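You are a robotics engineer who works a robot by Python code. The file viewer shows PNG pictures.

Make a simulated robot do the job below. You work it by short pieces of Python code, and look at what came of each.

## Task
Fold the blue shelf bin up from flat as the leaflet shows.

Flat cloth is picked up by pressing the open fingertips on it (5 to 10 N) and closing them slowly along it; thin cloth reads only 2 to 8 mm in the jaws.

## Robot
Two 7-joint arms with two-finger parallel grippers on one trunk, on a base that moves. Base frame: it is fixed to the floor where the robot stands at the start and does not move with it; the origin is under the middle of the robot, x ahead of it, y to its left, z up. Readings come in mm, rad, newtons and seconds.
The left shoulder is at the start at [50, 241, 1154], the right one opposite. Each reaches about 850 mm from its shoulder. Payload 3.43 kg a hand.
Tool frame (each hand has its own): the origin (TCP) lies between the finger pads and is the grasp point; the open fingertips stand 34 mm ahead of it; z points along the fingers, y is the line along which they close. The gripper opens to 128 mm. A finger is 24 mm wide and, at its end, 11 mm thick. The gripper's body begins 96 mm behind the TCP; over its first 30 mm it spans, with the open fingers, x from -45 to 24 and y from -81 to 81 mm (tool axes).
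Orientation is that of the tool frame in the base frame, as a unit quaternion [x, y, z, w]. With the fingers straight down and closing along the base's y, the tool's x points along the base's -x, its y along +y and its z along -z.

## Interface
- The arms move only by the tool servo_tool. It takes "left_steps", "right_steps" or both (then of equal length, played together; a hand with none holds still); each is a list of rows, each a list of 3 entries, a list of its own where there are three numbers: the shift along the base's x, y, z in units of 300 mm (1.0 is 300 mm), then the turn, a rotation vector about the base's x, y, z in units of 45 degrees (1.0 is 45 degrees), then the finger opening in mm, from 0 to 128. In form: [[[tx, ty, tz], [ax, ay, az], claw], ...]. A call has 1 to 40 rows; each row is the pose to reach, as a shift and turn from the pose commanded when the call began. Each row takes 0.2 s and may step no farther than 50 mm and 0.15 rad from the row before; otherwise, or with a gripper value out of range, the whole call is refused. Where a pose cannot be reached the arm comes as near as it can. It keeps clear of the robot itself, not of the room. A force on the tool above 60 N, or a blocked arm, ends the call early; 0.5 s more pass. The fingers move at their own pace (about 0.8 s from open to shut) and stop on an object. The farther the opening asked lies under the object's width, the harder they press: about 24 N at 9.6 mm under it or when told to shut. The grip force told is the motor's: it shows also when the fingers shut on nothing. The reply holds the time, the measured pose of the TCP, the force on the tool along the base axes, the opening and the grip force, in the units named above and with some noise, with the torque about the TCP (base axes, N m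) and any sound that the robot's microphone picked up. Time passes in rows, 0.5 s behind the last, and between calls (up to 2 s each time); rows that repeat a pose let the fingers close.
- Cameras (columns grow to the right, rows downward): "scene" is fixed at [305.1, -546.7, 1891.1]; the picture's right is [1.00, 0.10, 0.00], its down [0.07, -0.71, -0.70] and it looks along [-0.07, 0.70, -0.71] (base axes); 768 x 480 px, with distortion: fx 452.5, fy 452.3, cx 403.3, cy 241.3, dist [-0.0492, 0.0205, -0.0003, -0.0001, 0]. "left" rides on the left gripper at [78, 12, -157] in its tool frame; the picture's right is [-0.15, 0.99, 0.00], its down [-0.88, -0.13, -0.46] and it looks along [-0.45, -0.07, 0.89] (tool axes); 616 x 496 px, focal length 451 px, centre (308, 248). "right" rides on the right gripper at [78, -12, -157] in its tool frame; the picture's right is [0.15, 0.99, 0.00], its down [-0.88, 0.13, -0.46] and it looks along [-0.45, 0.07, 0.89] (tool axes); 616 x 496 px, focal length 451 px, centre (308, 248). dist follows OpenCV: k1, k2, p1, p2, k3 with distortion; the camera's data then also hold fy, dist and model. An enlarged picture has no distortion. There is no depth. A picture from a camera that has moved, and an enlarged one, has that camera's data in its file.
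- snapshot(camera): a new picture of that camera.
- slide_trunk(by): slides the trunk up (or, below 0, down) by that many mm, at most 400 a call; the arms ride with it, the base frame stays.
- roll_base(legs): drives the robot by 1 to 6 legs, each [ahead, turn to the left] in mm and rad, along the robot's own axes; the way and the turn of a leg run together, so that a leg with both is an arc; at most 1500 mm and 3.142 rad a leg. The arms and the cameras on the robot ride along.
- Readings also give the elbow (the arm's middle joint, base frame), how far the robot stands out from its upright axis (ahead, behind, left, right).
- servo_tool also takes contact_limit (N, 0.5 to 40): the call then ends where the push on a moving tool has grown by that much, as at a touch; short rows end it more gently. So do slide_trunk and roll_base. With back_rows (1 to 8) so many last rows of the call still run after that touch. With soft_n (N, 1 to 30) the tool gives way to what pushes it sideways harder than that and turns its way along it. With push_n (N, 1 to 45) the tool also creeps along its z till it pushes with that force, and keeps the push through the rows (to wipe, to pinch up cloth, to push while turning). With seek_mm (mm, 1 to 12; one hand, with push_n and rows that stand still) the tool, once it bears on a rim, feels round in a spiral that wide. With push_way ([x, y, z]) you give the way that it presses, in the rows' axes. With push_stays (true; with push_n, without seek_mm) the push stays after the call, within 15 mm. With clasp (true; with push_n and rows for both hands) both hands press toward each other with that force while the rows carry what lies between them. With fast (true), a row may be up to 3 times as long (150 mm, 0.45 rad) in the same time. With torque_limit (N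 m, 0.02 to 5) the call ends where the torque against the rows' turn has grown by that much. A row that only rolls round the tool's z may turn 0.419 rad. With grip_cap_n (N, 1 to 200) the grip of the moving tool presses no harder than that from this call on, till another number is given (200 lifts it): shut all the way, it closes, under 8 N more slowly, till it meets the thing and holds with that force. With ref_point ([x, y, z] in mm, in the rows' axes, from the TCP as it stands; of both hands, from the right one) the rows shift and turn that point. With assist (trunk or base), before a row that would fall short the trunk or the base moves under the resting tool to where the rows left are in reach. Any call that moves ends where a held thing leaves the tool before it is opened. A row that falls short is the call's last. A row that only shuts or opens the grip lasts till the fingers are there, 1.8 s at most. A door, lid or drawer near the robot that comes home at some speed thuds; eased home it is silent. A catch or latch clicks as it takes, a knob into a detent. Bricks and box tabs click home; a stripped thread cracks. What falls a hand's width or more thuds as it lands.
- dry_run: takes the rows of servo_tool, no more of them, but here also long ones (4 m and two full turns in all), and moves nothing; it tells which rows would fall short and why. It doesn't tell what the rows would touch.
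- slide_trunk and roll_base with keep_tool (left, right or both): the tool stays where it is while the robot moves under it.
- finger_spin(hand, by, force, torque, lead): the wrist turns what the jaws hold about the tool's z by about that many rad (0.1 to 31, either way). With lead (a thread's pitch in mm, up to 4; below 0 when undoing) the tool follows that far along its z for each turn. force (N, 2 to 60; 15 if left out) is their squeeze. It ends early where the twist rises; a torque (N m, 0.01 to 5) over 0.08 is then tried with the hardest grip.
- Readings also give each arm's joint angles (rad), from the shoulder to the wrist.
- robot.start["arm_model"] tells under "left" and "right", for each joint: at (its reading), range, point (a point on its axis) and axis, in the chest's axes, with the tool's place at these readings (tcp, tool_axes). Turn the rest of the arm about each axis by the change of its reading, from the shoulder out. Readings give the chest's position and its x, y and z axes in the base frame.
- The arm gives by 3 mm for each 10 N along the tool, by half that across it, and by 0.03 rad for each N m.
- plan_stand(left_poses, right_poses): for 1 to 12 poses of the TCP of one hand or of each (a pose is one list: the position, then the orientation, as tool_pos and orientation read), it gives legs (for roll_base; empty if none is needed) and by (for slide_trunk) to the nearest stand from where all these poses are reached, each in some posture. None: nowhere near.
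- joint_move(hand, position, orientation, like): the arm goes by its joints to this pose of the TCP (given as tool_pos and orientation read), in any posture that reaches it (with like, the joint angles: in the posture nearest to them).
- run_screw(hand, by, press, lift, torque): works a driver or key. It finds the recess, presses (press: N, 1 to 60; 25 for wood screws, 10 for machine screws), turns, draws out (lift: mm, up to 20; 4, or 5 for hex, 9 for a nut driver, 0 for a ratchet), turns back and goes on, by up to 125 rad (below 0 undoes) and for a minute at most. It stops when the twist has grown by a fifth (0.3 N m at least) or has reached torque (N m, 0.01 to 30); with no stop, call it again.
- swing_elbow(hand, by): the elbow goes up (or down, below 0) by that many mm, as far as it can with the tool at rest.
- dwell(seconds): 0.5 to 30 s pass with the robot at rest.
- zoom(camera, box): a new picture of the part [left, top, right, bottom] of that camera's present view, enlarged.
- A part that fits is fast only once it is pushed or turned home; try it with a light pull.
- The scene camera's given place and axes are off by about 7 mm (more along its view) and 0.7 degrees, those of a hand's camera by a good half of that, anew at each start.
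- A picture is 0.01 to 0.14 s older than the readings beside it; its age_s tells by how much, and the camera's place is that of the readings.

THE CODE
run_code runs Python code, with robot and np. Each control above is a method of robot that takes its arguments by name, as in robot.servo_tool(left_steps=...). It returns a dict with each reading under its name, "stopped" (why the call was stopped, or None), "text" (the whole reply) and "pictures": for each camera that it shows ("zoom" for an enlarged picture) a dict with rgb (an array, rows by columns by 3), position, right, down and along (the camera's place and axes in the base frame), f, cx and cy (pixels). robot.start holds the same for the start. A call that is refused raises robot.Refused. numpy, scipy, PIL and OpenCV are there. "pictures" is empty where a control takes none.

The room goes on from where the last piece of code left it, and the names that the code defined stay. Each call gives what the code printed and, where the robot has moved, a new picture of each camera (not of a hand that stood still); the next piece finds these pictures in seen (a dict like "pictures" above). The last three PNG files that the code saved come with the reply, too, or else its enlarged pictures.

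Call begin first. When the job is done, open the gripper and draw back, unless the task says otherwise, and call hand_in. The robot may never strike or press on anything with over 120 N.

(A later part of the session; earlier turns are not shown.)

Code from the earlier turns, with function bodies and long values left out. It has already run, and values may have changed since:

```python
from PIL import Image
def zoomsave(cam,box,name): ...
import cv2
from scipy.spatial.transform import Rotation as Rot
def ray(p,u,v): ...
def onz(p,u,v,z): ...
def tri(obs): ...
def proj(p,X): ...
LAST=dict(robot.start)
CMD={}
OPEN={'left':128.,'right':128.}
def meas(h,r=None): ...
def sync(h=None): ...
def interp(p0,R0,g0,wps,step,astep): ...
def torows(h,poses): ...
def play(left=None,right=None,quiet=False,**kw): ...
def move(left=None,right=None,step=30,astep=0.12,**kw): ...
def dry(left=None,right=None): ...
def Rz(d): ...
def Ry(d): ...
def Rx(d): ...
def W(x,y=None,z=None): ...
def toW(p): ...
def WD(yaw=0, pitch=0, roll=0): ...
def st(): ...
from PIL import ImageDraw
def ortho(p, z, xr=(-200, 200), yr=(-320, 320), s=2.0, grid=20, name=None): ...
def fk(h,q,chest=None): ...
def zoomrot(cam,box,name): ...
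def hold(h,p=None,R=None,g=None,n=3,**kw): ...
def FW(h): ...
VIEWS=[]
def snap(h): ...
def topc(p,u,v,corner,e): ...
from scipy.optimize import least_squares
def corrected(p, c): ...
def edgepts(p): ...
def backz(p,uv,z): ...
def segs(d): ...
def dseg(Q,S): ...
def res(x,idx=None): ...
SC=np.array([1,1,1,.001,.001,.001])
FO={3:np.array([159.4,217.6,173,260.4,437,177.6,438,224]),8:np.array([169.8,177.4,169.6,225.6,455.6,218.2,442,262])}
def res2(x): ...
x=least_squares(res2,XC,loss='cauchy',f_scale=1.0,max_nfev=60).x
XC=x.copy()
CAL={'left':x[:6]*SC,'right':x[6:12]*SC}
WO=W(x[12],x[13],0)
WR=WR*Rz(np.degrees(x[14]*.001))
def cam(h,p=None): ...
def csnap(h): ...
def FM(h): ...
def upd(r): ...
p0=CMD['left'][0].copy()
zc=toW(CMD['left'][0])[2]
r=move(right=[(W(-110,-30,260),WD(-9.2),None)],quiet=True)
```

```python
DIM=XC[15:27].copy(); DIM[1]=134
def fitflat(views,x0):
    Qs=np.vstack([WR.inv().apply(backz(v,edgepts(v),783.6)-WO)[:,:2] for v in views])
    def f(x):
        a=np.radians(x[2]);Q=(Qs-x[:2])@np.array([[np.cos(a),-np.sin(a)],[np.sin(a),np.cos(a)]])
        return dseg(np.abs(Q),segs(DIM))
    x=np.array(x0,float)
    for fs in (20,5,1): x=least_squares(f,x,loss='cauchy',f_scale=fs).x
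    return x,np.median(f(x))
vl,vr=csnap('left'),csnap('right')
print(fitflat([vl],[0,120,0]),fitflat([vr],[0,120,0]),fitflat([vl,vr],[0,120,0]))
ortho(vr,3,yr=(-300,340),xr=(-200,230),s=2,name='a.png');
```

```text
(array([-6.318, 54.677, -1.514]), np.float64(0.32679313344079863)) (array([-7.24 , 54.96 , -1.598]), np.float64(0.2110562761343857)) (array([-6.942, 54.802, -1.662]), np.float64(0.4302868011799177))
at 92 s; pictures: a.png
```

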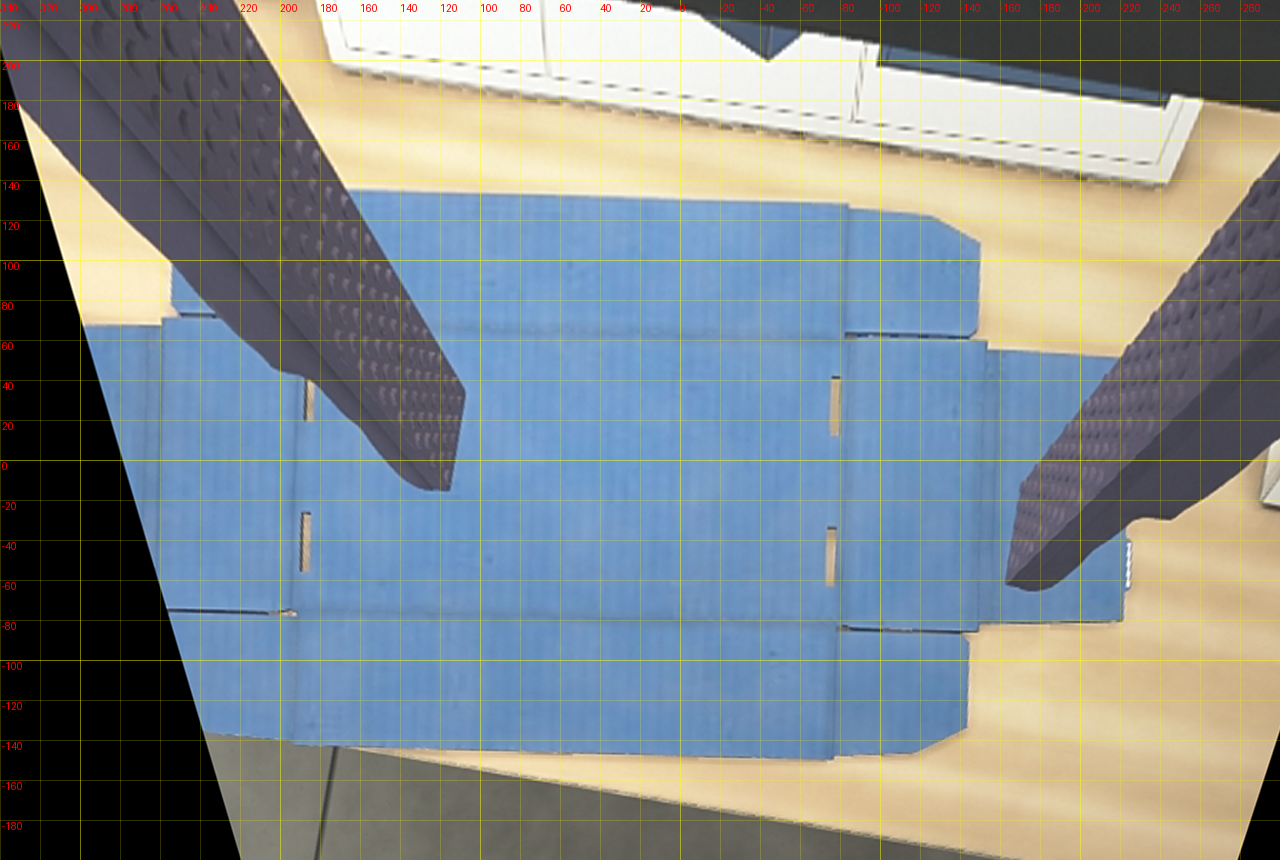

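```python
def reframe(x,y,a):
    global WO,WR
    WO=W(x,y,0); WR=WR*Rz(a); print('frame',WO,WR.as_euler('xyz',degrees=True)[2])
LEAF=[W(138,-245,0),W(190,170,0),W(294,-260,255),W(340,150,260)]; TURN=[W(-21,-292,0),W(127,-318,255)]; EDGE=[W(-118,311,0),W(-180,-72,0)]
reframe(-6.9,54.8,-1.6)
def at(P,R,a): return W(P)-R.apply(np.array(a,float))
def tipW(h,a,cmd=False):
    p,R=CMD[h] if cmd else meas(h); return toW(p+R.apply(np.array(a,float)))
RL=WD(-90,4,0); aL=(0,45,34)
print(dry(left=[(at((150,105,100),RL,aL),RL,90),(at((147,105,5),RL,aL),RL,90),(at((30,105,50),RL,aL),RL,90)],right=[(W(0,-55,100),WD(),128),(W(0,-55,37),WD(),128)]))
r=move(left=[(at((147,130,160),RL,aL),RL,90)],right=[(W(0,-55,120),WD(),128),(W(0,-55,46),WD(),128)],quiet=True)
r=move(right=[(W(0,-55,30),None,None)],step=2,contact_limit=4,quiet=True)
r=hold('right',n=8,push_n=22,push_stays=True); print(r['text']); sync('right')
r=move(left=[(at((147,105,60),RL,aL),RL,90),(at((147,105,12),RL,aL),RL,90)],quiet=True)
st()
```

```text
frame [595.902 271.201 780.6  ] 30.179741449610543
Traceback (most recent call last):
  File "code26", line 11, in <module>
    print(dry(left=[(at((150,105,100),RL,aL),RL,90),(at((147,105,5),RL,aL),RL,90),(at((30,105,50),RL,aL),RL,90)],right=[(W(0,-55,100),WD(),128),(W(0,-55,37),WD(),128)]))
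          ~~~^^^^^^^^^^^^^^^^^^^^^^^^^^^^^^^^^^^^^^^^^^^^^^^^^^^^^^^^^^^^^^^^^^^^^^^^^^^^^^^^^^^^^^^^^^^^^^^^^^^^^^^^^^^^^^^^^^^^^^^^^^^^^^^^^^^^^^^^^^^^^^^^^^^^^^^^^^^
  File "code6", line 56, in dry
    r=robot.dry_run(**a); return r['text']
Refused: give rows for one hand, or as many for the one as for the other
at 92 s; pictures: none, as the robot has not moved
```

```python
print(dry(left=[(at((150,105,100),RL,aL),RL,90),(at((147,105,5),RL,aL),RL,90),(at((30,105,50),RL,aL),RL,90)]))
print(dry(right=[(W(0,-55,100),WD(),128),(W(0,-55,37),WD(),128)]))
r=move(left=[(at((147,130,160),RL,aL),RL,90)],right=[(W(0,-55,120),WD(),128),(W(0,-55,46),WD(),128)],quiet=True)
r=move(right=[(W(0,-55,30),None,None)],step=2,contact_limit=4,quiet=True)
r=hold('right',n=8,push_n=22,push_stays=True); print(r['text']); sync('right')
r=move(left=[(at((147,105,60),RL,aL),RL,90),(at((147,105,12),RL,aL),RL,90)])
st()
```

```text
every row is in reach
every row is in reach
time_s: 98.8
left_tool_pos: [621.6, 433.7, 978.6]
left_orientation: [0.498, 0.867, -0.029, -0.015]
left_force: [-0.1, 0.2, -1.0]
left_mean force: [-0.11, 0.03, -0.18]
left_ft_torque: [0.0, 0.02, -0.03]
left_opening: 89.8
left_grip_force: 0.1
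left_joint angles: [1.632, 0.412, -1.536, 1.054, 1.632, -1.702, -0.939]
left_elbow: [335.7, 456.7, 1186.6]
right_tool_pos: [620.6, 223.1, 817.3]
right_orientation: [-0.259, 0.966, 0.001, 0.002]
right_force: [-2.7, -5.0, 21.3]
right_mean force: [-1.88, -4.46, 18.98]
right_still pressing with: 22
right_ft_torque: [-0.25, 0.08, -0.06]
right_opening: 127.7
right_grip_force: 0.1
right_joint angles: [1.433, 0.152, -1.763, 1.377, 1.473, -1.337, 1.272]
right_elbow: [667.4, -62.8, 1123.6]
right joints allow a turn about the tool's z of: [1.745, -4.189]
trunk travel left (down, up): [-341.0, 60.0]
robot x, y, heading: [225.4, -19.1, 0.546]
stands out: [650.0, 280.0, 410.0, 332.0]
chest position: [223.5, -21.7, 1169.0]
chest axes: [[0.8542, 0.5199, 0.0022], [-0.5199, 0.8542, 0.0003], [-0.0017, -0.0013, 1.0]]
  >> left joints allow a turn about the tool's z of: [1.92, -3.84]
left W [105.8 103.8  47.3] cmd [104.5 105.   49.1] z [-0.07 -0.   -1.  ] F [-0.6  0.4  0.1] T [0.01 0.01 0.  ] open 89.8 0.0 elb [-129.  259.  333.]
right W [ -2.8 -53.9  36.7] cmd [ -2.8 -54.   36.7] z [ 0.  0. -1.] F [-5.2 -4.4 22.5] T [-0.16  0.18 -0.06] open 127.7 0.0 elb [-106. -325.  343.]
at 101 s; pictures: scene, right, left
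```

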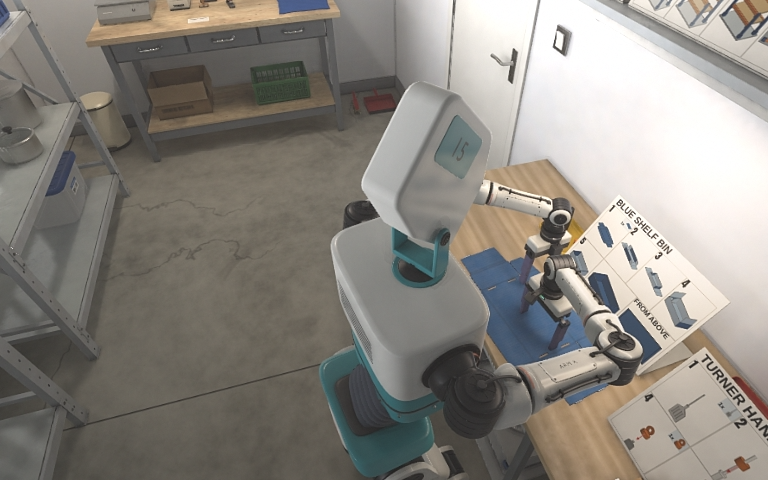

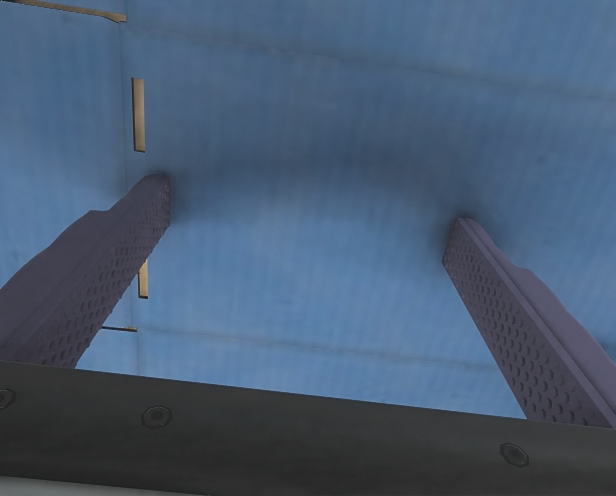

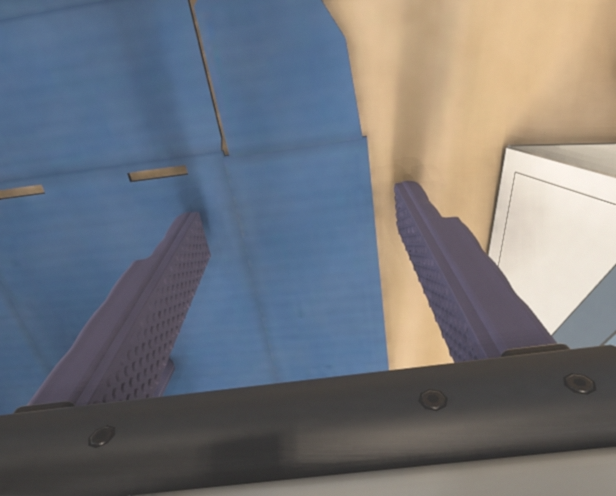

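```python
def nudge(h,d,n=3,g=None,**kw):
    return hold(h,CMD[h][0]+WR.apply(np.array(d,float)),g=g,n=n,**kw)
def rep(h,a,tag=''):
    print(tag,'tip',np.round(tipW(h,a),1),'cmd',np.round(tipW(h,a,True),1),'F',np.round(FM(h),1),'T',np.round(WR.inv().apply(LAST[h+'_ft_torque']),2))
r=move(left=[(at((146,105,-4),RL,aL),RL,90)],step=1.5,contact_limit=3,quiet=True); print(r['stopped']); rep('left',aL)
nudge('left',(0,0,0.3)); rep('left',aL)
for i in range(12):
    nudge('left',(-1,0,0)); rep('left',aL,i)
    if FM('left')[0]>3.5: break
st()
```

```text
stopped in row 11 (left hand): the force on the tool changed by as much as was asked; the commanded pose now lies on the row's line, as far along as the tool got
 tip [148.1 104.    0.5] cmd [148.1 104.    0.5] F [ 0.9 -0.4  0.7] T [ 0.03 -0.02  0.04]
 tip [148.  103.9   0.5] cmd [148.1 104.    0.8] F [0.3 0.1 0.6] T [ 0.03 -0.02 -0.03]
0 tip [147.1 104.   -1.1] cmd [147.1 104.    0.8] F [1.3 0.1 1.3] T [-0.01 -0.12 -0.02]
1 tip [147.  104.1  -1.2] cmd [146.1 104.    0.8] F [ 1.2 -0.2  1.5] T [ 0.01 -0.18 -0.03]
2 tip [144.9 103.3  -0.6] cmd [145.1 104.    0.8] F [1.5 0.1 1.6] T [ 0.03 -0.21 -0.04]
3 tip [143.8 104.3  -1.2] cmd [144.1 104.    0.8] F [ 1.6 -0.6  1.8] T [ 0.01 -0.22  0.02]
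4 tip [142.7 104.7  -0.1] cmd [143.1 104.    0.8] F [1.6 0.1 2.2] T [ 0.02 -0.2  -0.03]
5 tip [142.5 104.7   1.2] cmd [142.1 104.    0.8] F [1.8 0.1 2.5] T [ 0.05 -0.21 -0.04]
6 tip [141.1 103.8  -0.9] cmd [141.1 104.    0.8] F [2.3 0.  2.2] T [ 0.03 -0.15 -0.04]
7 tip [141.1 103.7  -0.7] cmd [140.1 104.    0.8] F [2.1 0.9 2.3] T [ 0.06 -0.21 -0.02]
8 tip [139.3 105.   -0. ] cmd [139.1 104.    0.8] F [2.  0.3 2.4] T [ 0.01 -0.19  0.02]
9 tip [138.  105.3   0. ] cmd [138.1 104.    0.8] F [ 3.9  0.5 -0. ] T [ 0.04 -0.15  0.04]
left W [ 95.1 105.3  36.7] cmd [ 95.4 104.   37.7] z [-0.06 -0.   -1.  ] F [3.8 0.6 0.7] T [ 0.04 -0.15  0.04] open 90.8 1.8 elb [-135.  272.  329.]
right W [ -2.6 -53.9  36.7] cmd [ -2.8 -54.   36.7] z [ 0.  0. -1.] F [-5.  -3.  22.3] T [-0.15  0.22 -0.05] open 127.7 0.0 elb [-106. -325.  343.]
at 111 s; pictures: scene, left
```

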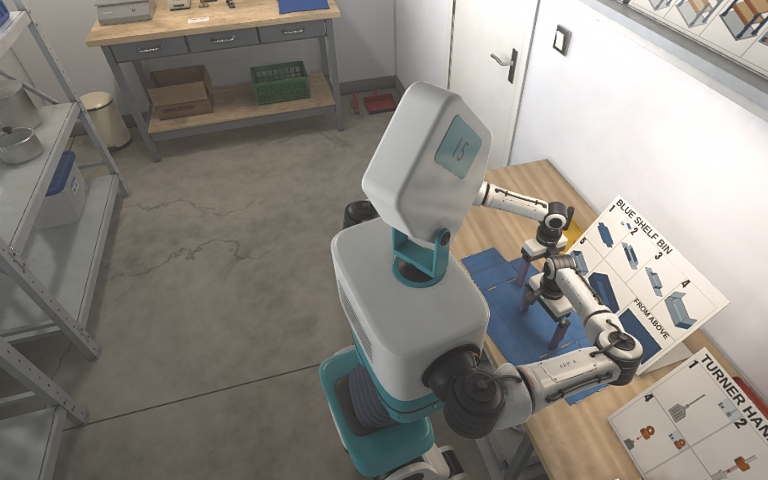

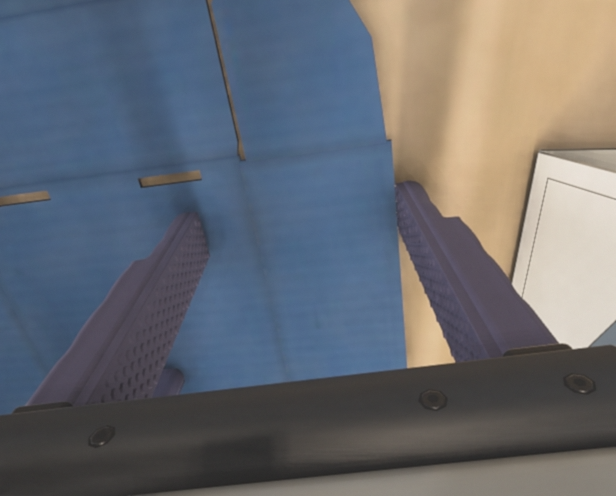

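```python
nudge('left',(-1,0,0)); rep('left',aL)
c0=tipW('left',aL,True); H=np.array([71.5,c0[1],c0[2]]); rad=c0[0]-H[0]
for th in (3,6,10,15,20):
    t=np.radians(th); P=H+rad*np.array([np.cos(t),0,np.sin(t)])
    hold('left',at(P,RL,aL),n=3); rep('left',aL,th); print(LAST['left_opening'])
```

```text
tip [138.  105.3   0. ] cmd [137.1 104.    0.8] F [3.8 0.8 0.4] T [ 0.03 -0.16  0.05]
3 tip [138.3 105.    1.6] cmd [137.1 103.9   4.5] F [ 4.5  0.5 -0.9] T [-0.02 -0.11 -0.02]
90.6
6 tip [135.1 104.5   6.5] cmd [136.9 103.9   7.9] F [ 0.1  0.  -0.2] T [ 0.02 -0.03  0.02]
89.7
10 tip [135.7 103.9  12.1] cmd [136.2 103.9  12.4] F [-0.2 -0.   0.2] T [-0.01  0.01 -0.01]
89.7
15 tip [134.3 105.   16.2] cmd [135.  103.9  18. ] F [0.1 0.2 0.1] T [0.03 0.01 0.  ]
89.7
20 tip [130.1 104.8  21.9] cmd [133.3 103.9  23.5] F [-0.6 -0.   0.1] T [0.   0.   0.01]
89.7
at 116 s; pictures: scene, left
```

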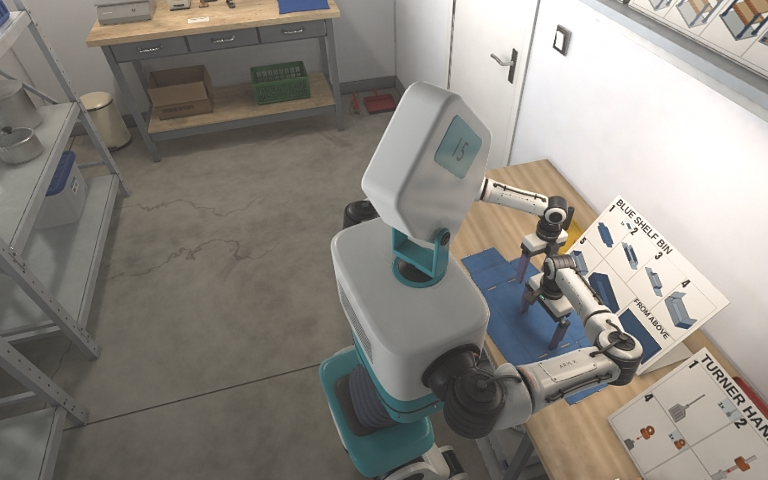

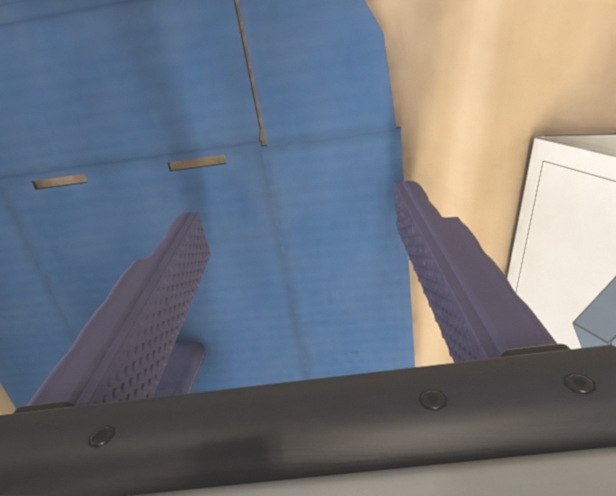

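```python
r=hold('right',n=6,push_n=36,push_stays=True); sync('right')
move(left=[(at((143,92,20),RL,aL),RL,90),(at((142,92,6),RL,aL),RL,90)],quiet=True)
r=move(left=[(at((142,92,-4),RL,aL),RL,90)],step=1.5,contact_limit=3,quiet=True); rep('left',aL)
nudge('left',(0,0,-0.3)); rep('left',aL)
for i in range(14):
    nudge('left',(-1,0,0)); rep('left',aL,i)
    if FM('left')[0]>9.5: break
ims=[snap('left')['rgb']]
for i in range(9):
    nudge('left',(0,0,0.8)); rep('left',aL,i); ims.append(snap('left')['rgb'])
    if FM('left')[0]<2: break
st()
Image.fromarray(np.hstack([cv2.resize(m[110:260,360:440],None,fx=2.4,fy=2.4,interpolation=cv2.INTER_CUBIC) for m in ims])).save('a.png')
```

```text
tip [141.3  90.9  -0.1] cmd [141.3  90.9  -0.1] F [-1.1  0.2  0.6] T [-0.04 -0.03  0.03]
 tip [141.3  91.1  -0.2] cmd [141.3  90.9  -0.4] F [-0.5  0.3  0.8] T [-0.01 -0.06 -0.03]
0 tip [139.3  92.8   0.5] cmd [140.3  90.9  -0.4] F [-0.3 -0.   0.3] T [ 0.01 -0.05 -0.03]
1 tip [140.2  94.3  -0.4] cmd [139.3  90.9  -0.4] F [0.3 0.1 0.7] T [-0.03  0.02 -0.02]
2 tip [137.8  92.6  -0.4] cmd [138.3  90.9  -0.4] F [-0.3 -0.3 -0.3] T [-0.03 -0.04  0.01]
3 tip [138.8  93.7   0.8] cmd [137.3  90.9  -0.4] F [ 2.2 -0.9  0.2] T [-0.04 -0.06 -0.04]
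4 tip [138.6  93.7   0.8] cmd [136.3  90.9  -0.4] F [ 3.4 -0.6 -0.6] T [-0.03 -0.09  0.02]
5 tip [138.4  93.5   0.9] cmd [135.3  90.9  -0.4] F [ 5.5 -0.2 -0.8] T [-0.04 -0.16  0.  ]
6 tip [137.5  93.8   1.2] cmd [134.3  90.9  -0.4] F [ 7.3  0.  -1.1] T [ 0.01 -0.2   0.01]
7 tip [137.3  93.9   1.2] cmd [133.3  90.9  -0.4] F [ 7.8 -0.3 -0.8] T [-0.01 -0.21  0.  ]
8 tip [136.8  93.1   1.4] cmd [132.3  90.9  -0.4] F [ 9.7  0.4 -1. ] T [-0.01 -0.31  0.07]
0 tip [136.8  94.5   2.1] cmd [132.3  90.9   0.4] F [ 9.   0.8 -0.8] T [-0.   -0.29  0.06]
1 tip [136.4  94.7   2.2] cmd [132.3  90.9   1.2] F [ 9.   0.9 -0.5] T [-0.04 -0.23  0.04]
2 tip [136.6  93.8   3.1] cmd [132.3  90.9   2. ] F [ 9.5 -0.  -1.4] T [ 0.07 -0.31  0.07]
3 tip [136.6  93.9   3.2] cmd [132.3  90.9   2.8] F [ 8.3  0.  -1. ] T [ 0.03 -0.3   0.07]
4 tip [136.9  95.2   3.6] cmd [132.3  90.9   3.6] F [ 9.2  0.6 -1.6] T [ 0.03 -0.24  0.07]
5 tip [136.9  95.3   4.1] cmd [132.3  90.9   4.4] F [ 8.9  0.6 -1.6] T [ 0.04 -0.25  0.02]
6 tip [136.5  94.7   6.9] cmd [132.3  90.9   5.2] F [ 8.8  0.5 -1.6] T [ 0.02 -0.25  0.04]
7 tip [136.4  94.8   6.9] cmd [132.3  90.9   6. ] F [ 8.4  0.3 -1.9] T [ 0.02 -0.23  0.02]
8 tip [136.2  95.3   6.7] cmd [132.3  90.9   6.8] F [ 7.2  0.5 -1.8] T [ 0.04 -0.14  0.06]
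left W [93.3 95.  43.3] cmd [89.7 90.9 43.7] z [-0.06  0.   -1.  ] F [ 7.9  0.5 -2.1] T [ 0.04 -0.14  0.06] open 91.2 4.0 elb [-132.  269.  331.]
right W [ -2.8 -54.3  36.8] cmd [ -2.7 -53.7  36.6] z [ 0. -0. -1.] F [-4.3 -4.7 34.7] T [-0.21  0.23  0.16] open 127.7 0.1 elb [-104. -326.  343.]
at 134 s; pictures: scene, left, a.png
```

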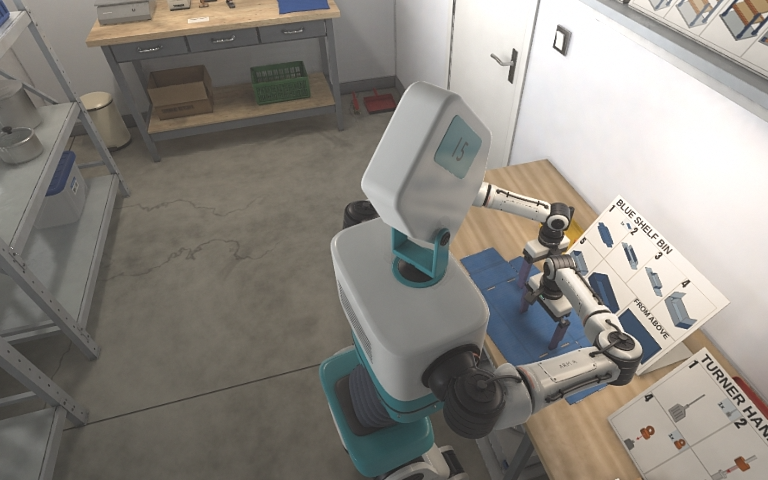

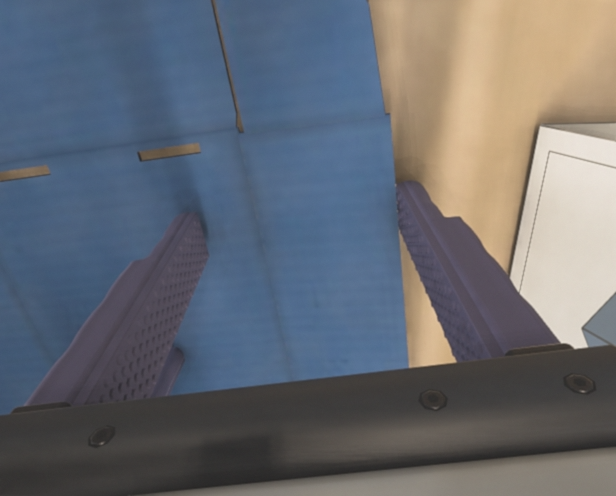

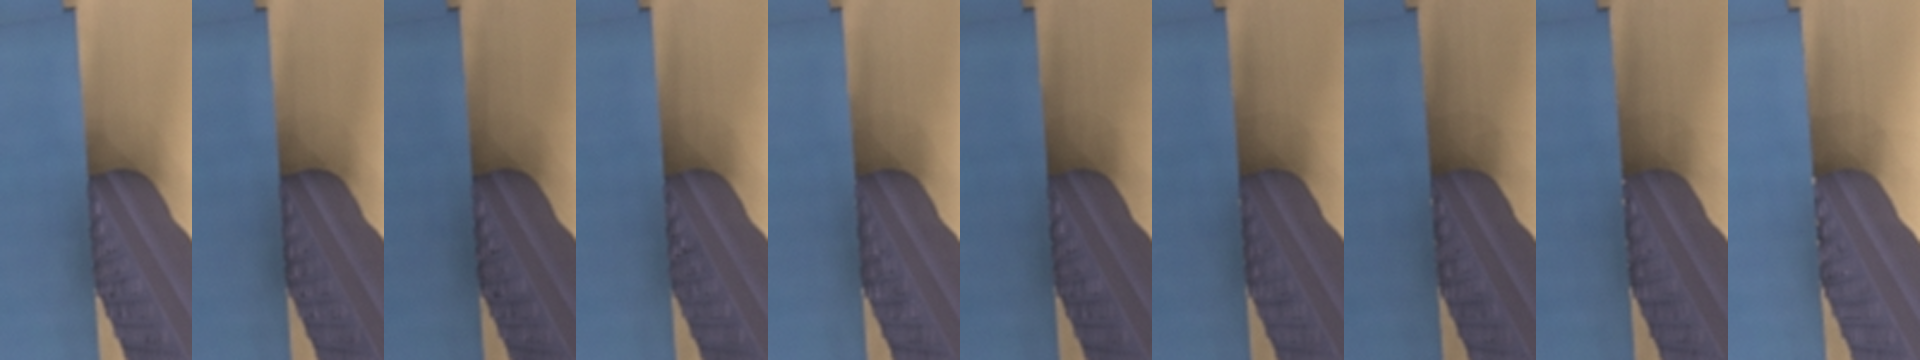

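```python
def arc(h,R,a,H,e,ths,rad,Fr,n=2,k=2.5,Rf=None):
    # e: horizontal unit vector (W) from hinge toward flat edge
    e=np.array(e,float)
    for th in ths:
        t=np.radians(th); u=e*np.cos(t)+np.array([0,0,np.sin(t)]); tg=-e*np.sin(t)+np.array([0,0,np.cos(t)])
        Rk=Rf(th) if Rf else R
        r=hold(h,at(H+rad*u,Rk,a),Rk,n=n)
        F=FM(h); d=tipW(h,a)-H
        print('th %.0f cmdrad %.1f meas th %.1f rad %.1f Fr %.1f Ft %.1f'%(th,rad,np.degrees(np.arctan2(d[2],d@e)),np.hypot(d[2],d@e),F@u,F@tg),r['stopped'] or '')
        if r['stopped']: break
        if Fr:
            if F@u<2: print('lost'); break
            rad+=np.clip((F@u-Fr)/k*0.6,-1.2,1.2)
    return rad
H=np.array([71.5,90.9,0.5])
rad=arc('left',RL,aL,H,(1,0,0),[7,9,12,15,19,23,28,33,38,44,50],60.0,9.5)
st()
```

```text
th 7 cmdrad 60.0 meas th 6.2 rad 63.1 Fr 10.5 Ft -2.6 
th 9 cmdrad 60.2 meas th 8.9 rad 63.5 Fr 9.1 Ft -3.3 
th 12 cmdrad 60.1 meas th 10.9 rad 63.2 Fr 9.2 Ft -3.6 
th 15 cmdrad 60.1 meas th 14.6 rad 63.3 Fr 8.1 Ft -4.1 
th 19 cmdrad 59.7 meas th 18.2 rad 64.1 Fr 8.4 Ft -5.9 
th 23 cmdrad 59.5 meas th 22.7 rad 63.7 Fr 8.7 Ft -5.6 
th 28 cmdrad 59.3 meas th 26.2 rad 62.9 Fr 8.6 Ft -6.4 
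th 33 cmdrad 59.0 meas th 30.3 rad 64.1 Fr 8.9 Ft -6.2 
th 38 cmdrad 58.9 meas th 36.2 rad 64.1 Fr 7.6 Ft -6.7 
th 44 cmdrad 58.4 meas th 41.8 rad 64.1 Fr 8.9 Ft -6.1 
th 50 cmdrad 58.3 meas th 47.8 rad 64.7 Fr 7.9 Ft -5.1 
left W [71.6 95.2 84.4] cmd [66.5 90.9 82.2] z [-0.04  0.   -1.  ] F [9.  1.6 2.8] T [ 0.04 -0.41  0.08] open 91.9 4.8 elb [-139.  293.  344.]
right W [ -3.1 -54.1  36.8] cmd [ -2.7 -53.7  36.6] z [ 0. -0. -1.] F [-6.3 -3.9 34.4] T [-0.27  0.26  0.26] open 127.7 0.0 elb [-109. -324.  341.]
at 140 s; pictures: scene, left
```

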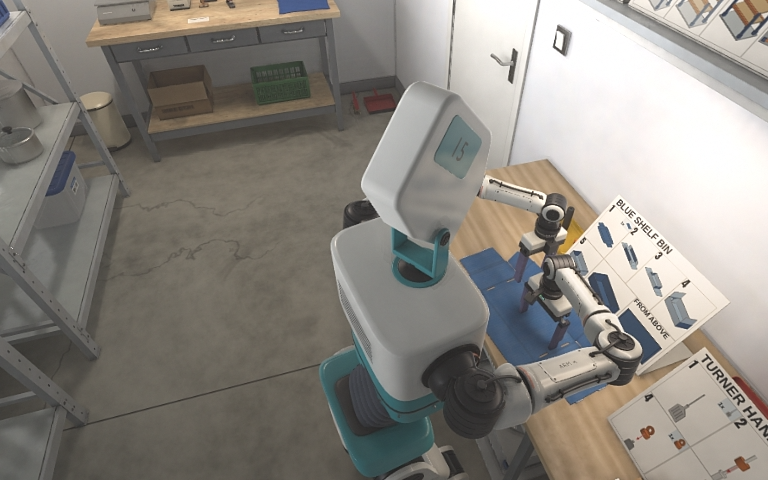

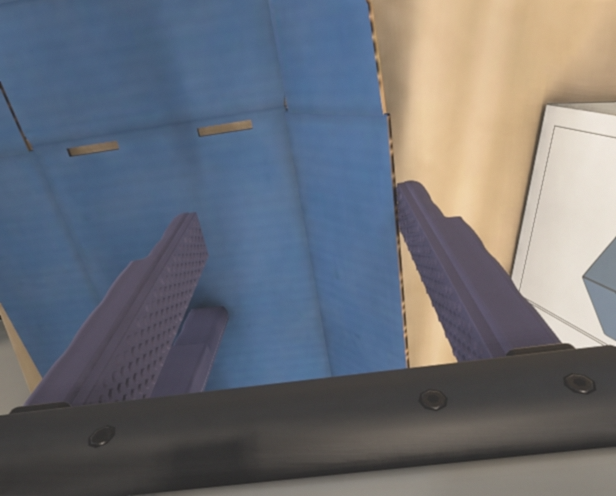

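```python
rad=arc('left',RL,aL,H,(1,0,0),[56,62,68,74],58.0,8.5)
for th,rd in ((80,55),(86,53),(92,52),(99,52),(106,52),(112,52),(118,52)):
    arc('left',RL,aL,H,(1,0,0),[th],rd,0)
st()
```

```text
th 56 cmdrad 58.0 meas th 52.1 rad 65.7 Fr 8.8 Ft -5.1 
th 62 cmdrad 58.1 meas th 59.4 rad 63.3 Fr 7.7 Ft -5.7 
th 68 cmdrad 57.9 meas th 65.4 rad 60.7 Fr 5.2 Ft -5.1 
th 74 cmdrad 57.1 meas th 73.2 rad 59.7 Fr 3.7 Ft -4.2 
th 80 cmdrad 55.0 meas th 79.0 rad 56.8 Fr 3.8 Ft -5.1 
th 86 cmdrad 53.0 meas th 83.7 rad 54.8 Fr 2.4 Ft -4.7 
th 92 cmdrad 52.0 meas th 89.6 rad 52.8 Fr 2.1 Ft -5.4 
th 99 cmdrad 52.0 meas th 96.9 rad 53.1 Fr 0.5 Ft -4.5 
th 106 cmdrad 52.0 meas th 102.1 rad 53.2 Fr 2.3 Ft -5.1 
th 112 cmdrad 52.0 meas th 109.4 rad 54.8 Fr 1.1 Ft -4.2 
th 118 cmdrad 52.0 meas th 114.0 rad 53.7 Fr 1.2 Ft -4.7 
left W [ 6.5 93.5 85.8] cmd [ 4.6 90.9 83.5] z [-0.05 -0.   -1.  ] F [ 3.6 -1.2  3.3] T [-0.08 -0.34 -0.03] open 90.5 2.1 elb [-158.  335.  346.]
right W [ -3.1 -54.   36.8] cmd [ -2.7 -53.7  36.6] z [ 0.  0. -1.] F [-4.8 -3.5 35.6] T [-0.29  0.24  0.32] open 128.0 0.1 elb [-105. -327.  341.]
at 146 s; pictures: scene, left
```

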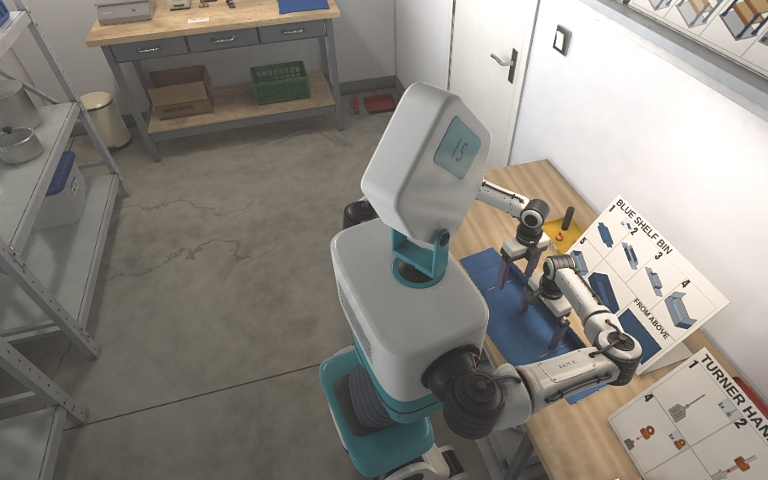

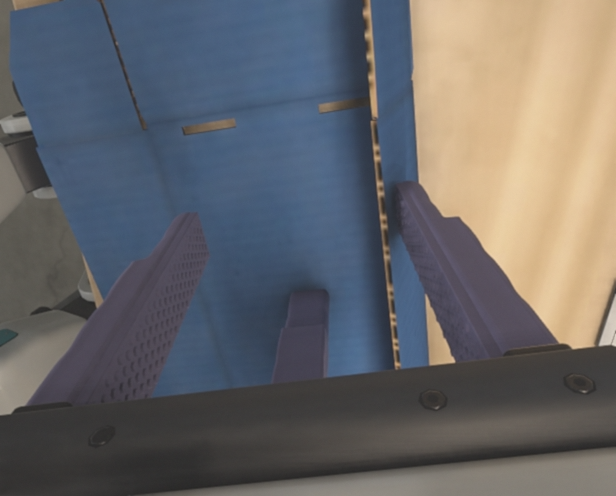

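```python
for th in (112,106,100,94,88,82,76,70,62):
    arc('left',RL,aL,H,(1,0,0),[th],53,0,n=3)
vl=csnap('left')
def inW(p,u,v):
    o,d=ray(p,u,v); return toW(o),WR.inv().apply(d)
def wallang(p,u,v,side=1,L=67,hx=71.5,hz=3.0,ax=0):
    # pixel on the free edge of a panel hinged at (side*hx, hz): intersect the ray with the cylinder
    o,d=inW(p,u,v); o2=np.array([side*o[ax]-hx,o[2]-hz]); d2=np.array([side*d[ax],d[2]])
    a=d2@d2;b=2*o2@d2;c=o2@o2-L*L;D=b*b-4*a*c
    if D<0: return None
    t=(-b-np.sqrt(D))/(2*a); q=o2+t*d2
    return round(float(np.degrees(np.arctan2(q[1],q[0]))),1),np.round(o+t*d,1)
```

```text
th 112 cmdrad 53.0 meas th 111.5 rad 53.3 Fr -1.1 Ft -3.4 
th 106 cmdrad 53.0 meas th 105.9 rad 53.9 Fr 0.7 Ft -3.2 
th 100 cmdrad 53.0 meas th 100.0 rad 53.7 Fr -0.8 Ft -2.0 
th 94 cmdrad 53.0 meas th 95.3 rad 52.7 Fr -0.5 Ft -1.5 
th 88 cmdrad 53.0 meas th 88.7 rad 54.1 Fr -0.3 Ft -1.5 
th 82 cmdrad 53.0 meas th 82.8 rad 53.5 Fr 0.0 Ft -1.2 
th 76 cmdrad 53.0 meas th 77.7 rad 53.9 Fr 0.3 Ft -0.5 
th 70 cmdrad 53.0 meas th 70.5 rad 52.6 Fr -0.3 Ft 0.3 
th 62 cmdrad 53.0 meas th 63.6 rad 52.6 Fr 0.0 Ft -0.2
at 153 s; pictures: scene, left
```

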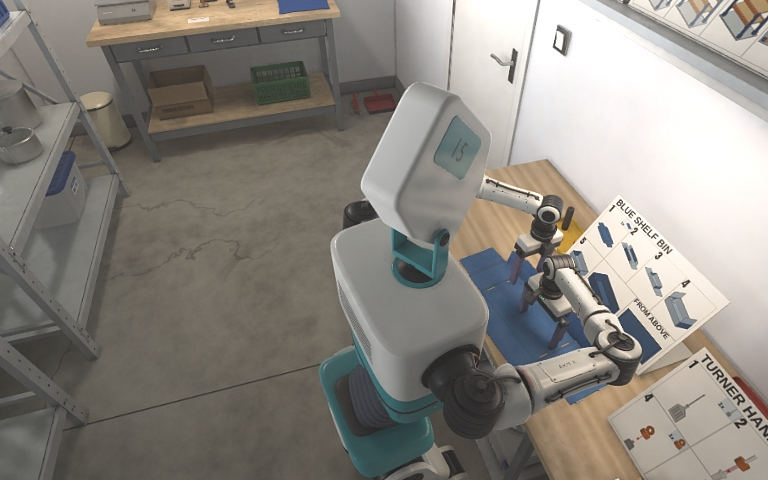

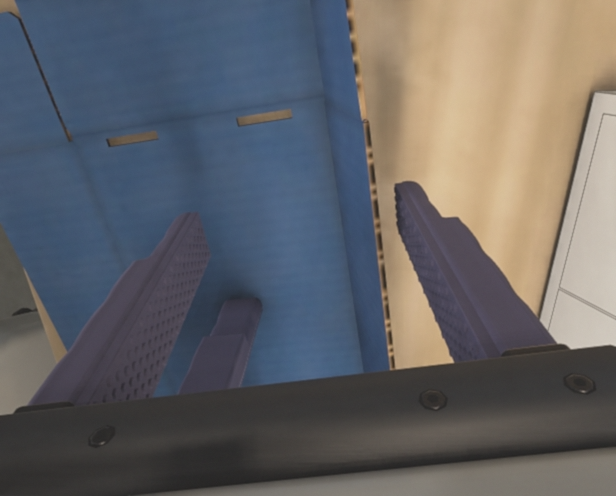

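```python
print(wallang(vl,364.5,150),wallang(vl,387,360))
TH=3.3
def rotabout(P,o,ax,deg): return (Rot.from_rotvec(np.array(ax,float)*np.radians(deg)).apply(np.array(P,float)-o)+o)
def model(A,zs=TH):
    # A: angles far, near, ears eFL,eFR,eNL,eNR, ends L,R, flaps fL,fR (total 0..180); returns dict of polygons in W
    hz=TH/2; P={}
    def pl(pts): return np.array([[x,y,zs] for x,y in pts],float)
    P['base']=pl([(71.5,139),(-71.5,139),(-71.5,-139),(71.5,-139)])
    for sx in (1,-1):
        for sy in (1,-1): P['slot%d%d'%(sx,sy)]=pl([(sx*23,sy*129.5),(sx*52.5,sy*129.5),(sx*52.5,sy*135),(sx*23,sy*135)])
    for sx,k in ((1,'F'),(-1,'N')):
        o=np.array([sx*71.5,0,hz]); ax=(0,-sx,0); a=A.get(k,0)
        P[k]=rotabout(pl([(sx*71.5,136),(sx*138.5,136),(sx*138.5,-136),(sx*71.5,-136)]),o,ax,a)
        for sy,j in ((1,'L'),(-1,'R')):
            e=pl([(sx*74.5,sy*136),(sx*74.5,sy*198),(sx*78,sy*202),(sx*120,sy*202),(sx*133,sy*177),(sx*136.5,sy*136)])
            e=rotabout(e,np.array([0,sy*136,hz]),(sy,0,0),A.get(k+j,0))
            P[k+j]=rotabout(e,o,ax,a)
    for sy,j in ((1,'L'),(-1,'R')):
        ax=(sy,0,0); o=np.array([0,sy*139,hz]); a=A.get(j,0); f=A.get('f'+j,0)
        P[j]=rotabout(pl([(72.5,sy*139),(72.5,sy*206.5),(-72.5,sy*206.5),(-72.5,sy*139)]),o,ax,a)
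        fl=pl([(68,sy*213),(65,sy*278.5),(52,sy*278.5),(50,sy*282),(25,sy*282),(23,sy*278.5),(-23,sy*278.5),(-25,sy*282),(-50,sy*282),(-52,sy*278.5),(-65,sy*278.5),(-68,sy*213)])
        fl=rotabout(fl,np.array([0,sy*213,hz]),ax,f/2); fl=rotabout(fl,np.array([0,sy*206.5,hz]),ax,f/2)
        P['f'+j]=rotabout(fl,o,ax,a)
    return P
def overlay(p,A,name=None,s=2,rot=False,pose=(0,0,0),zs=TH):
    im=Image.fromarray(p['rgb']).resize((p['rgb'].shape[1]*s,p['rgb'].shape[0]*s),Image.BICUBIC); d=ImageDraw.Draw(im)
    for k,P in model(A,zs).items():
        P=Rz(pose[2]).apply(P)+[pose[0],pose[1],0]
        X=WO+WR.apply(P)
        if np.min((X-p['position'])@p['along'])<20: continue
        uv=proj(p,X)*s; d.line([tuple(q) for q in uv]+[tuple(uv[0])],fill=(255,60,60) if k[0] in 'bs' else (255,255,0),width=1)
    if rot: im=im.rotate(180)
    if name: im.save(name)
    return im
overlay(vl,dict(F=72),'a.png');
```

```text
(79.2, array([ 84.1, 126.3,  68.8])) (78.3, array([85. , 18.7, 68.6]))
at 153 s; pictures: a.png
```

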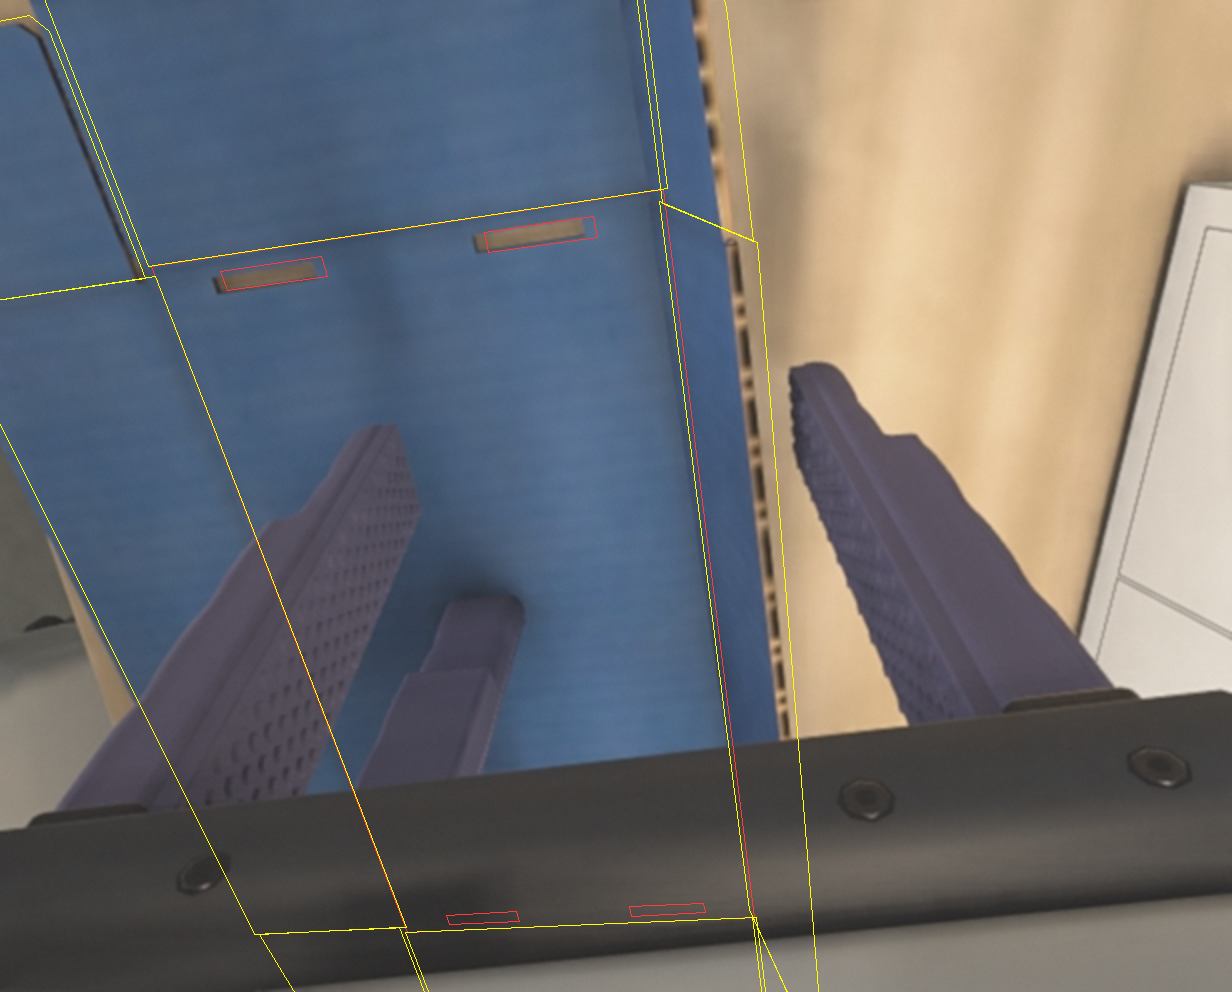

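```python
H=np.array([69.5,90.9,0.5])
def arcplay(h,R,a,H,e,ths,rad,**kw):
    e=np.array(e,float); rads=np.broadcast_to(rad,(len(ths),))
    return play(**{h:[(at(H+rd*(e*np.cos(np.radians(t))+np.array([0,0,np.sin(np.radians(t))])),R,a),R,OPEN[h]) for t,rd in zip(ths,rads)]},quiet=True,**kw)
arcplay('left',RL,aL,H,(1,0,0),np.arange(66,115,4),54)
arc('left',RL,aL,H,(1,0,0),[118,123,128,132],56,0,n=3)
r=upd(robot.dwell(seconds=2)); print(FM('left'))
v1=csnap('left')
arcplay('left',RL,aL,H,(1,0,0),np.arange(128,65,-5),55)
r=upd(robot.dwell(seconds=2))
vl=csnap('left')
a=overlay(v1,dict(F=133),pose=(-2,0,0),s=2);b=overlay(vl,dict(F=88),pose=(-2,0,0),s=2)
Image.fromarray(np.hstack([np.array(a)[:800,200:1000],np.array(b)[:800,200:1000]])).save('a.png')
```

```text
th 118 cmdrad 56.0 meas th 117.4 rad 56.3 Fr -2.3 Ft -4.4 
th 123 cmdrad 56.0 meas th 122.9 rad 56.4 Fr -1.3 Ft -4.4 
th 128 cmdrad 56.0 meas th 125.1 rad 55.9 Fr 0.1 Ft -5.4 
th 132 cmdrad 56.0 meas th 129.2 rad 58.0 Fr -1.1 Ft -5.1 
[4.146 0.307 2.79 ]
at 165 s; pictures: scene, left, a.png
```

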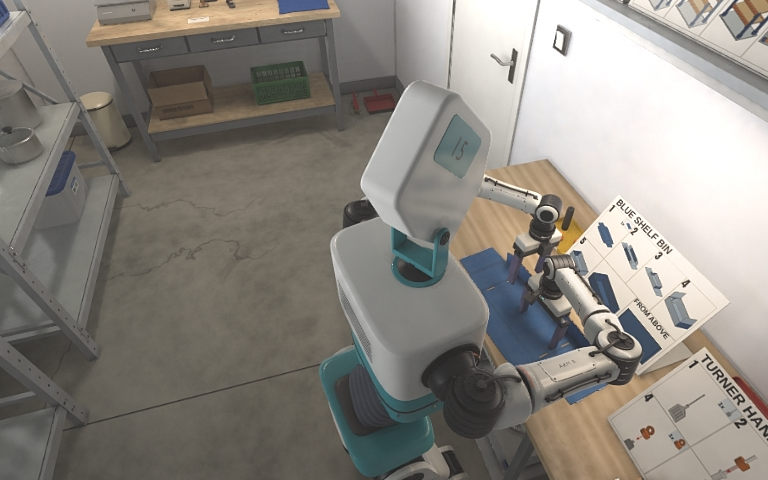

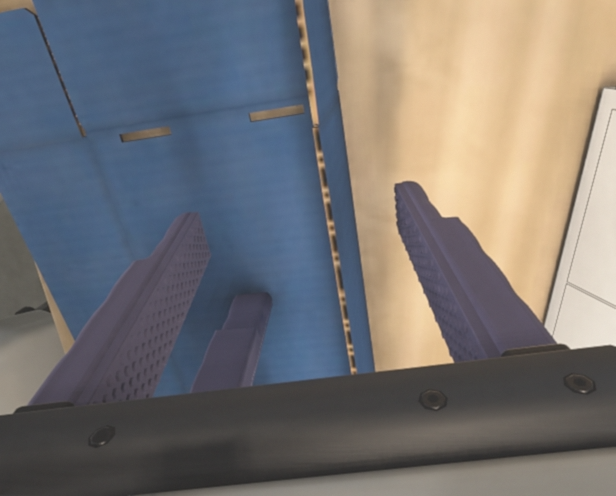

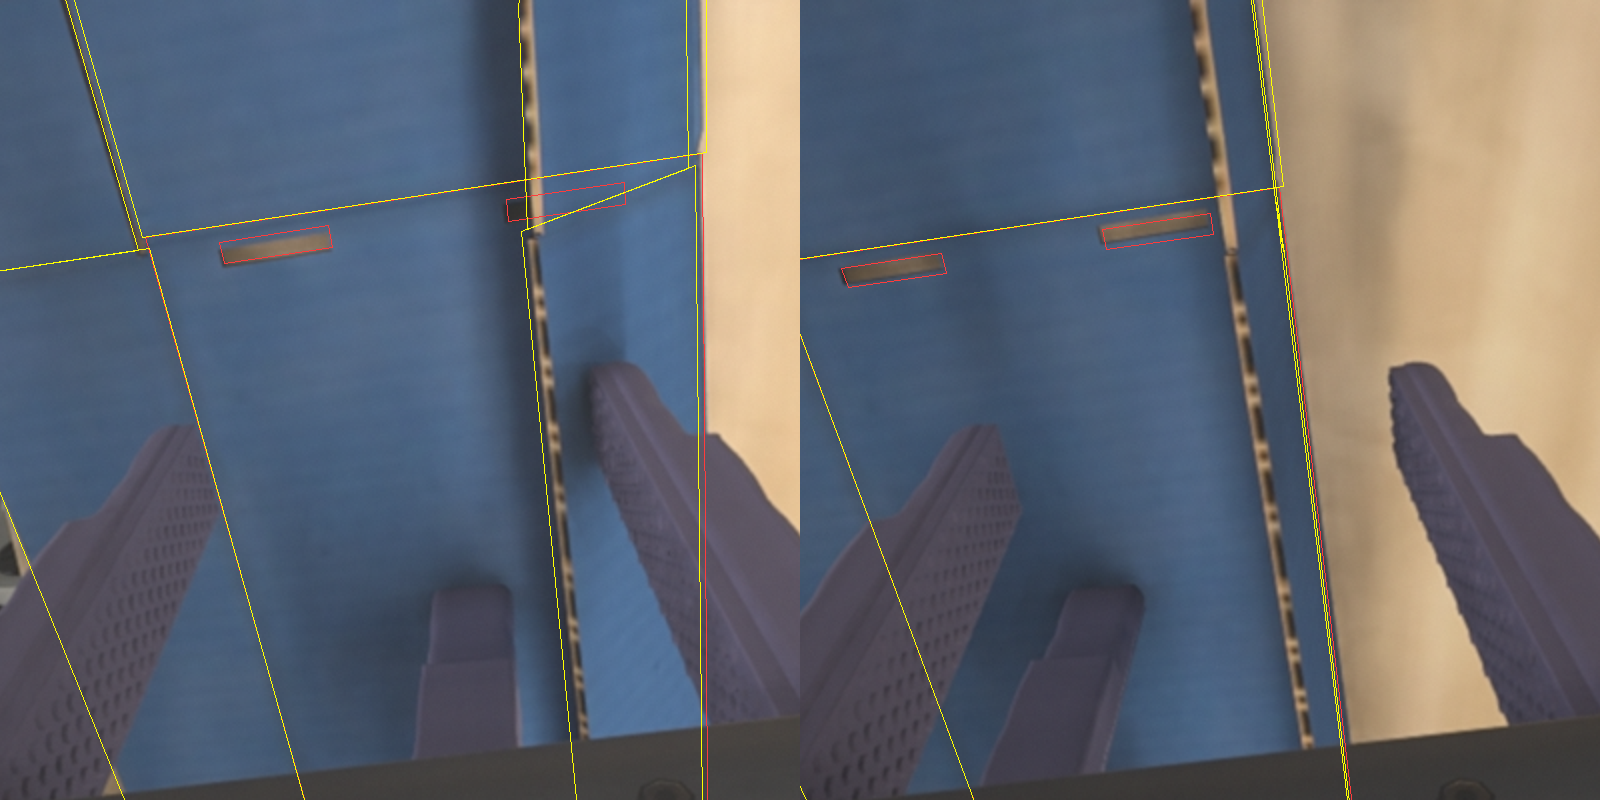

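```python
print(wallang(vl,315.5,150,hx=69.5),[toW(e) for e in EDGE])
RN=WD(-90,-4,0); aN=(0,-45,34)
w=[(CMD['left'][0]+[0,0,55],None,None),(at((-150,115,105),RN,aN),RN,90),(at((-150,115,25),RN,aN),RN,90)]
print(dry(left=w))
r=move(left=w); hold('left'); st()
vl=csnap('left'); overlay(vl,dict(F=97),'a.png',pose=(-2,0,0))
ortho(vl,0,xr=(-190,-90),yr=(20,220),s=5,grid=10,name='b.png');
```

```text
(99.5, array([ 58.4, 128.4,  69.1])) [array([-118.21 ,  252.998,    0.   ]), array([-169.492, -131.584,    0.   ])]
every row is in reach
  >> left joints allow a turn about the tool's z of: [2.793, -3.316]
left W [-108.7  116.6   60.6] cmd [-107.5  115.    62.1] z [ 0.07  0.   -1.  ] F [-0.2 -0.6 -0.1] T [-0.01 -0.01  0.  ] open 89.8 0.0 elb [-214.  397.  335.]
right W [ -2.9 -53.6  36.8] cmd [ -2.7 -53.7  36.6] z [ 0.  0. -1.] F [-3.9 -4.5 35.8] T [-0.23  0.26  0.27] open 128.0 0.0 elb [-105. -329.  345.]
at 169 s; pictures: scene, left, a.png, b.png
```

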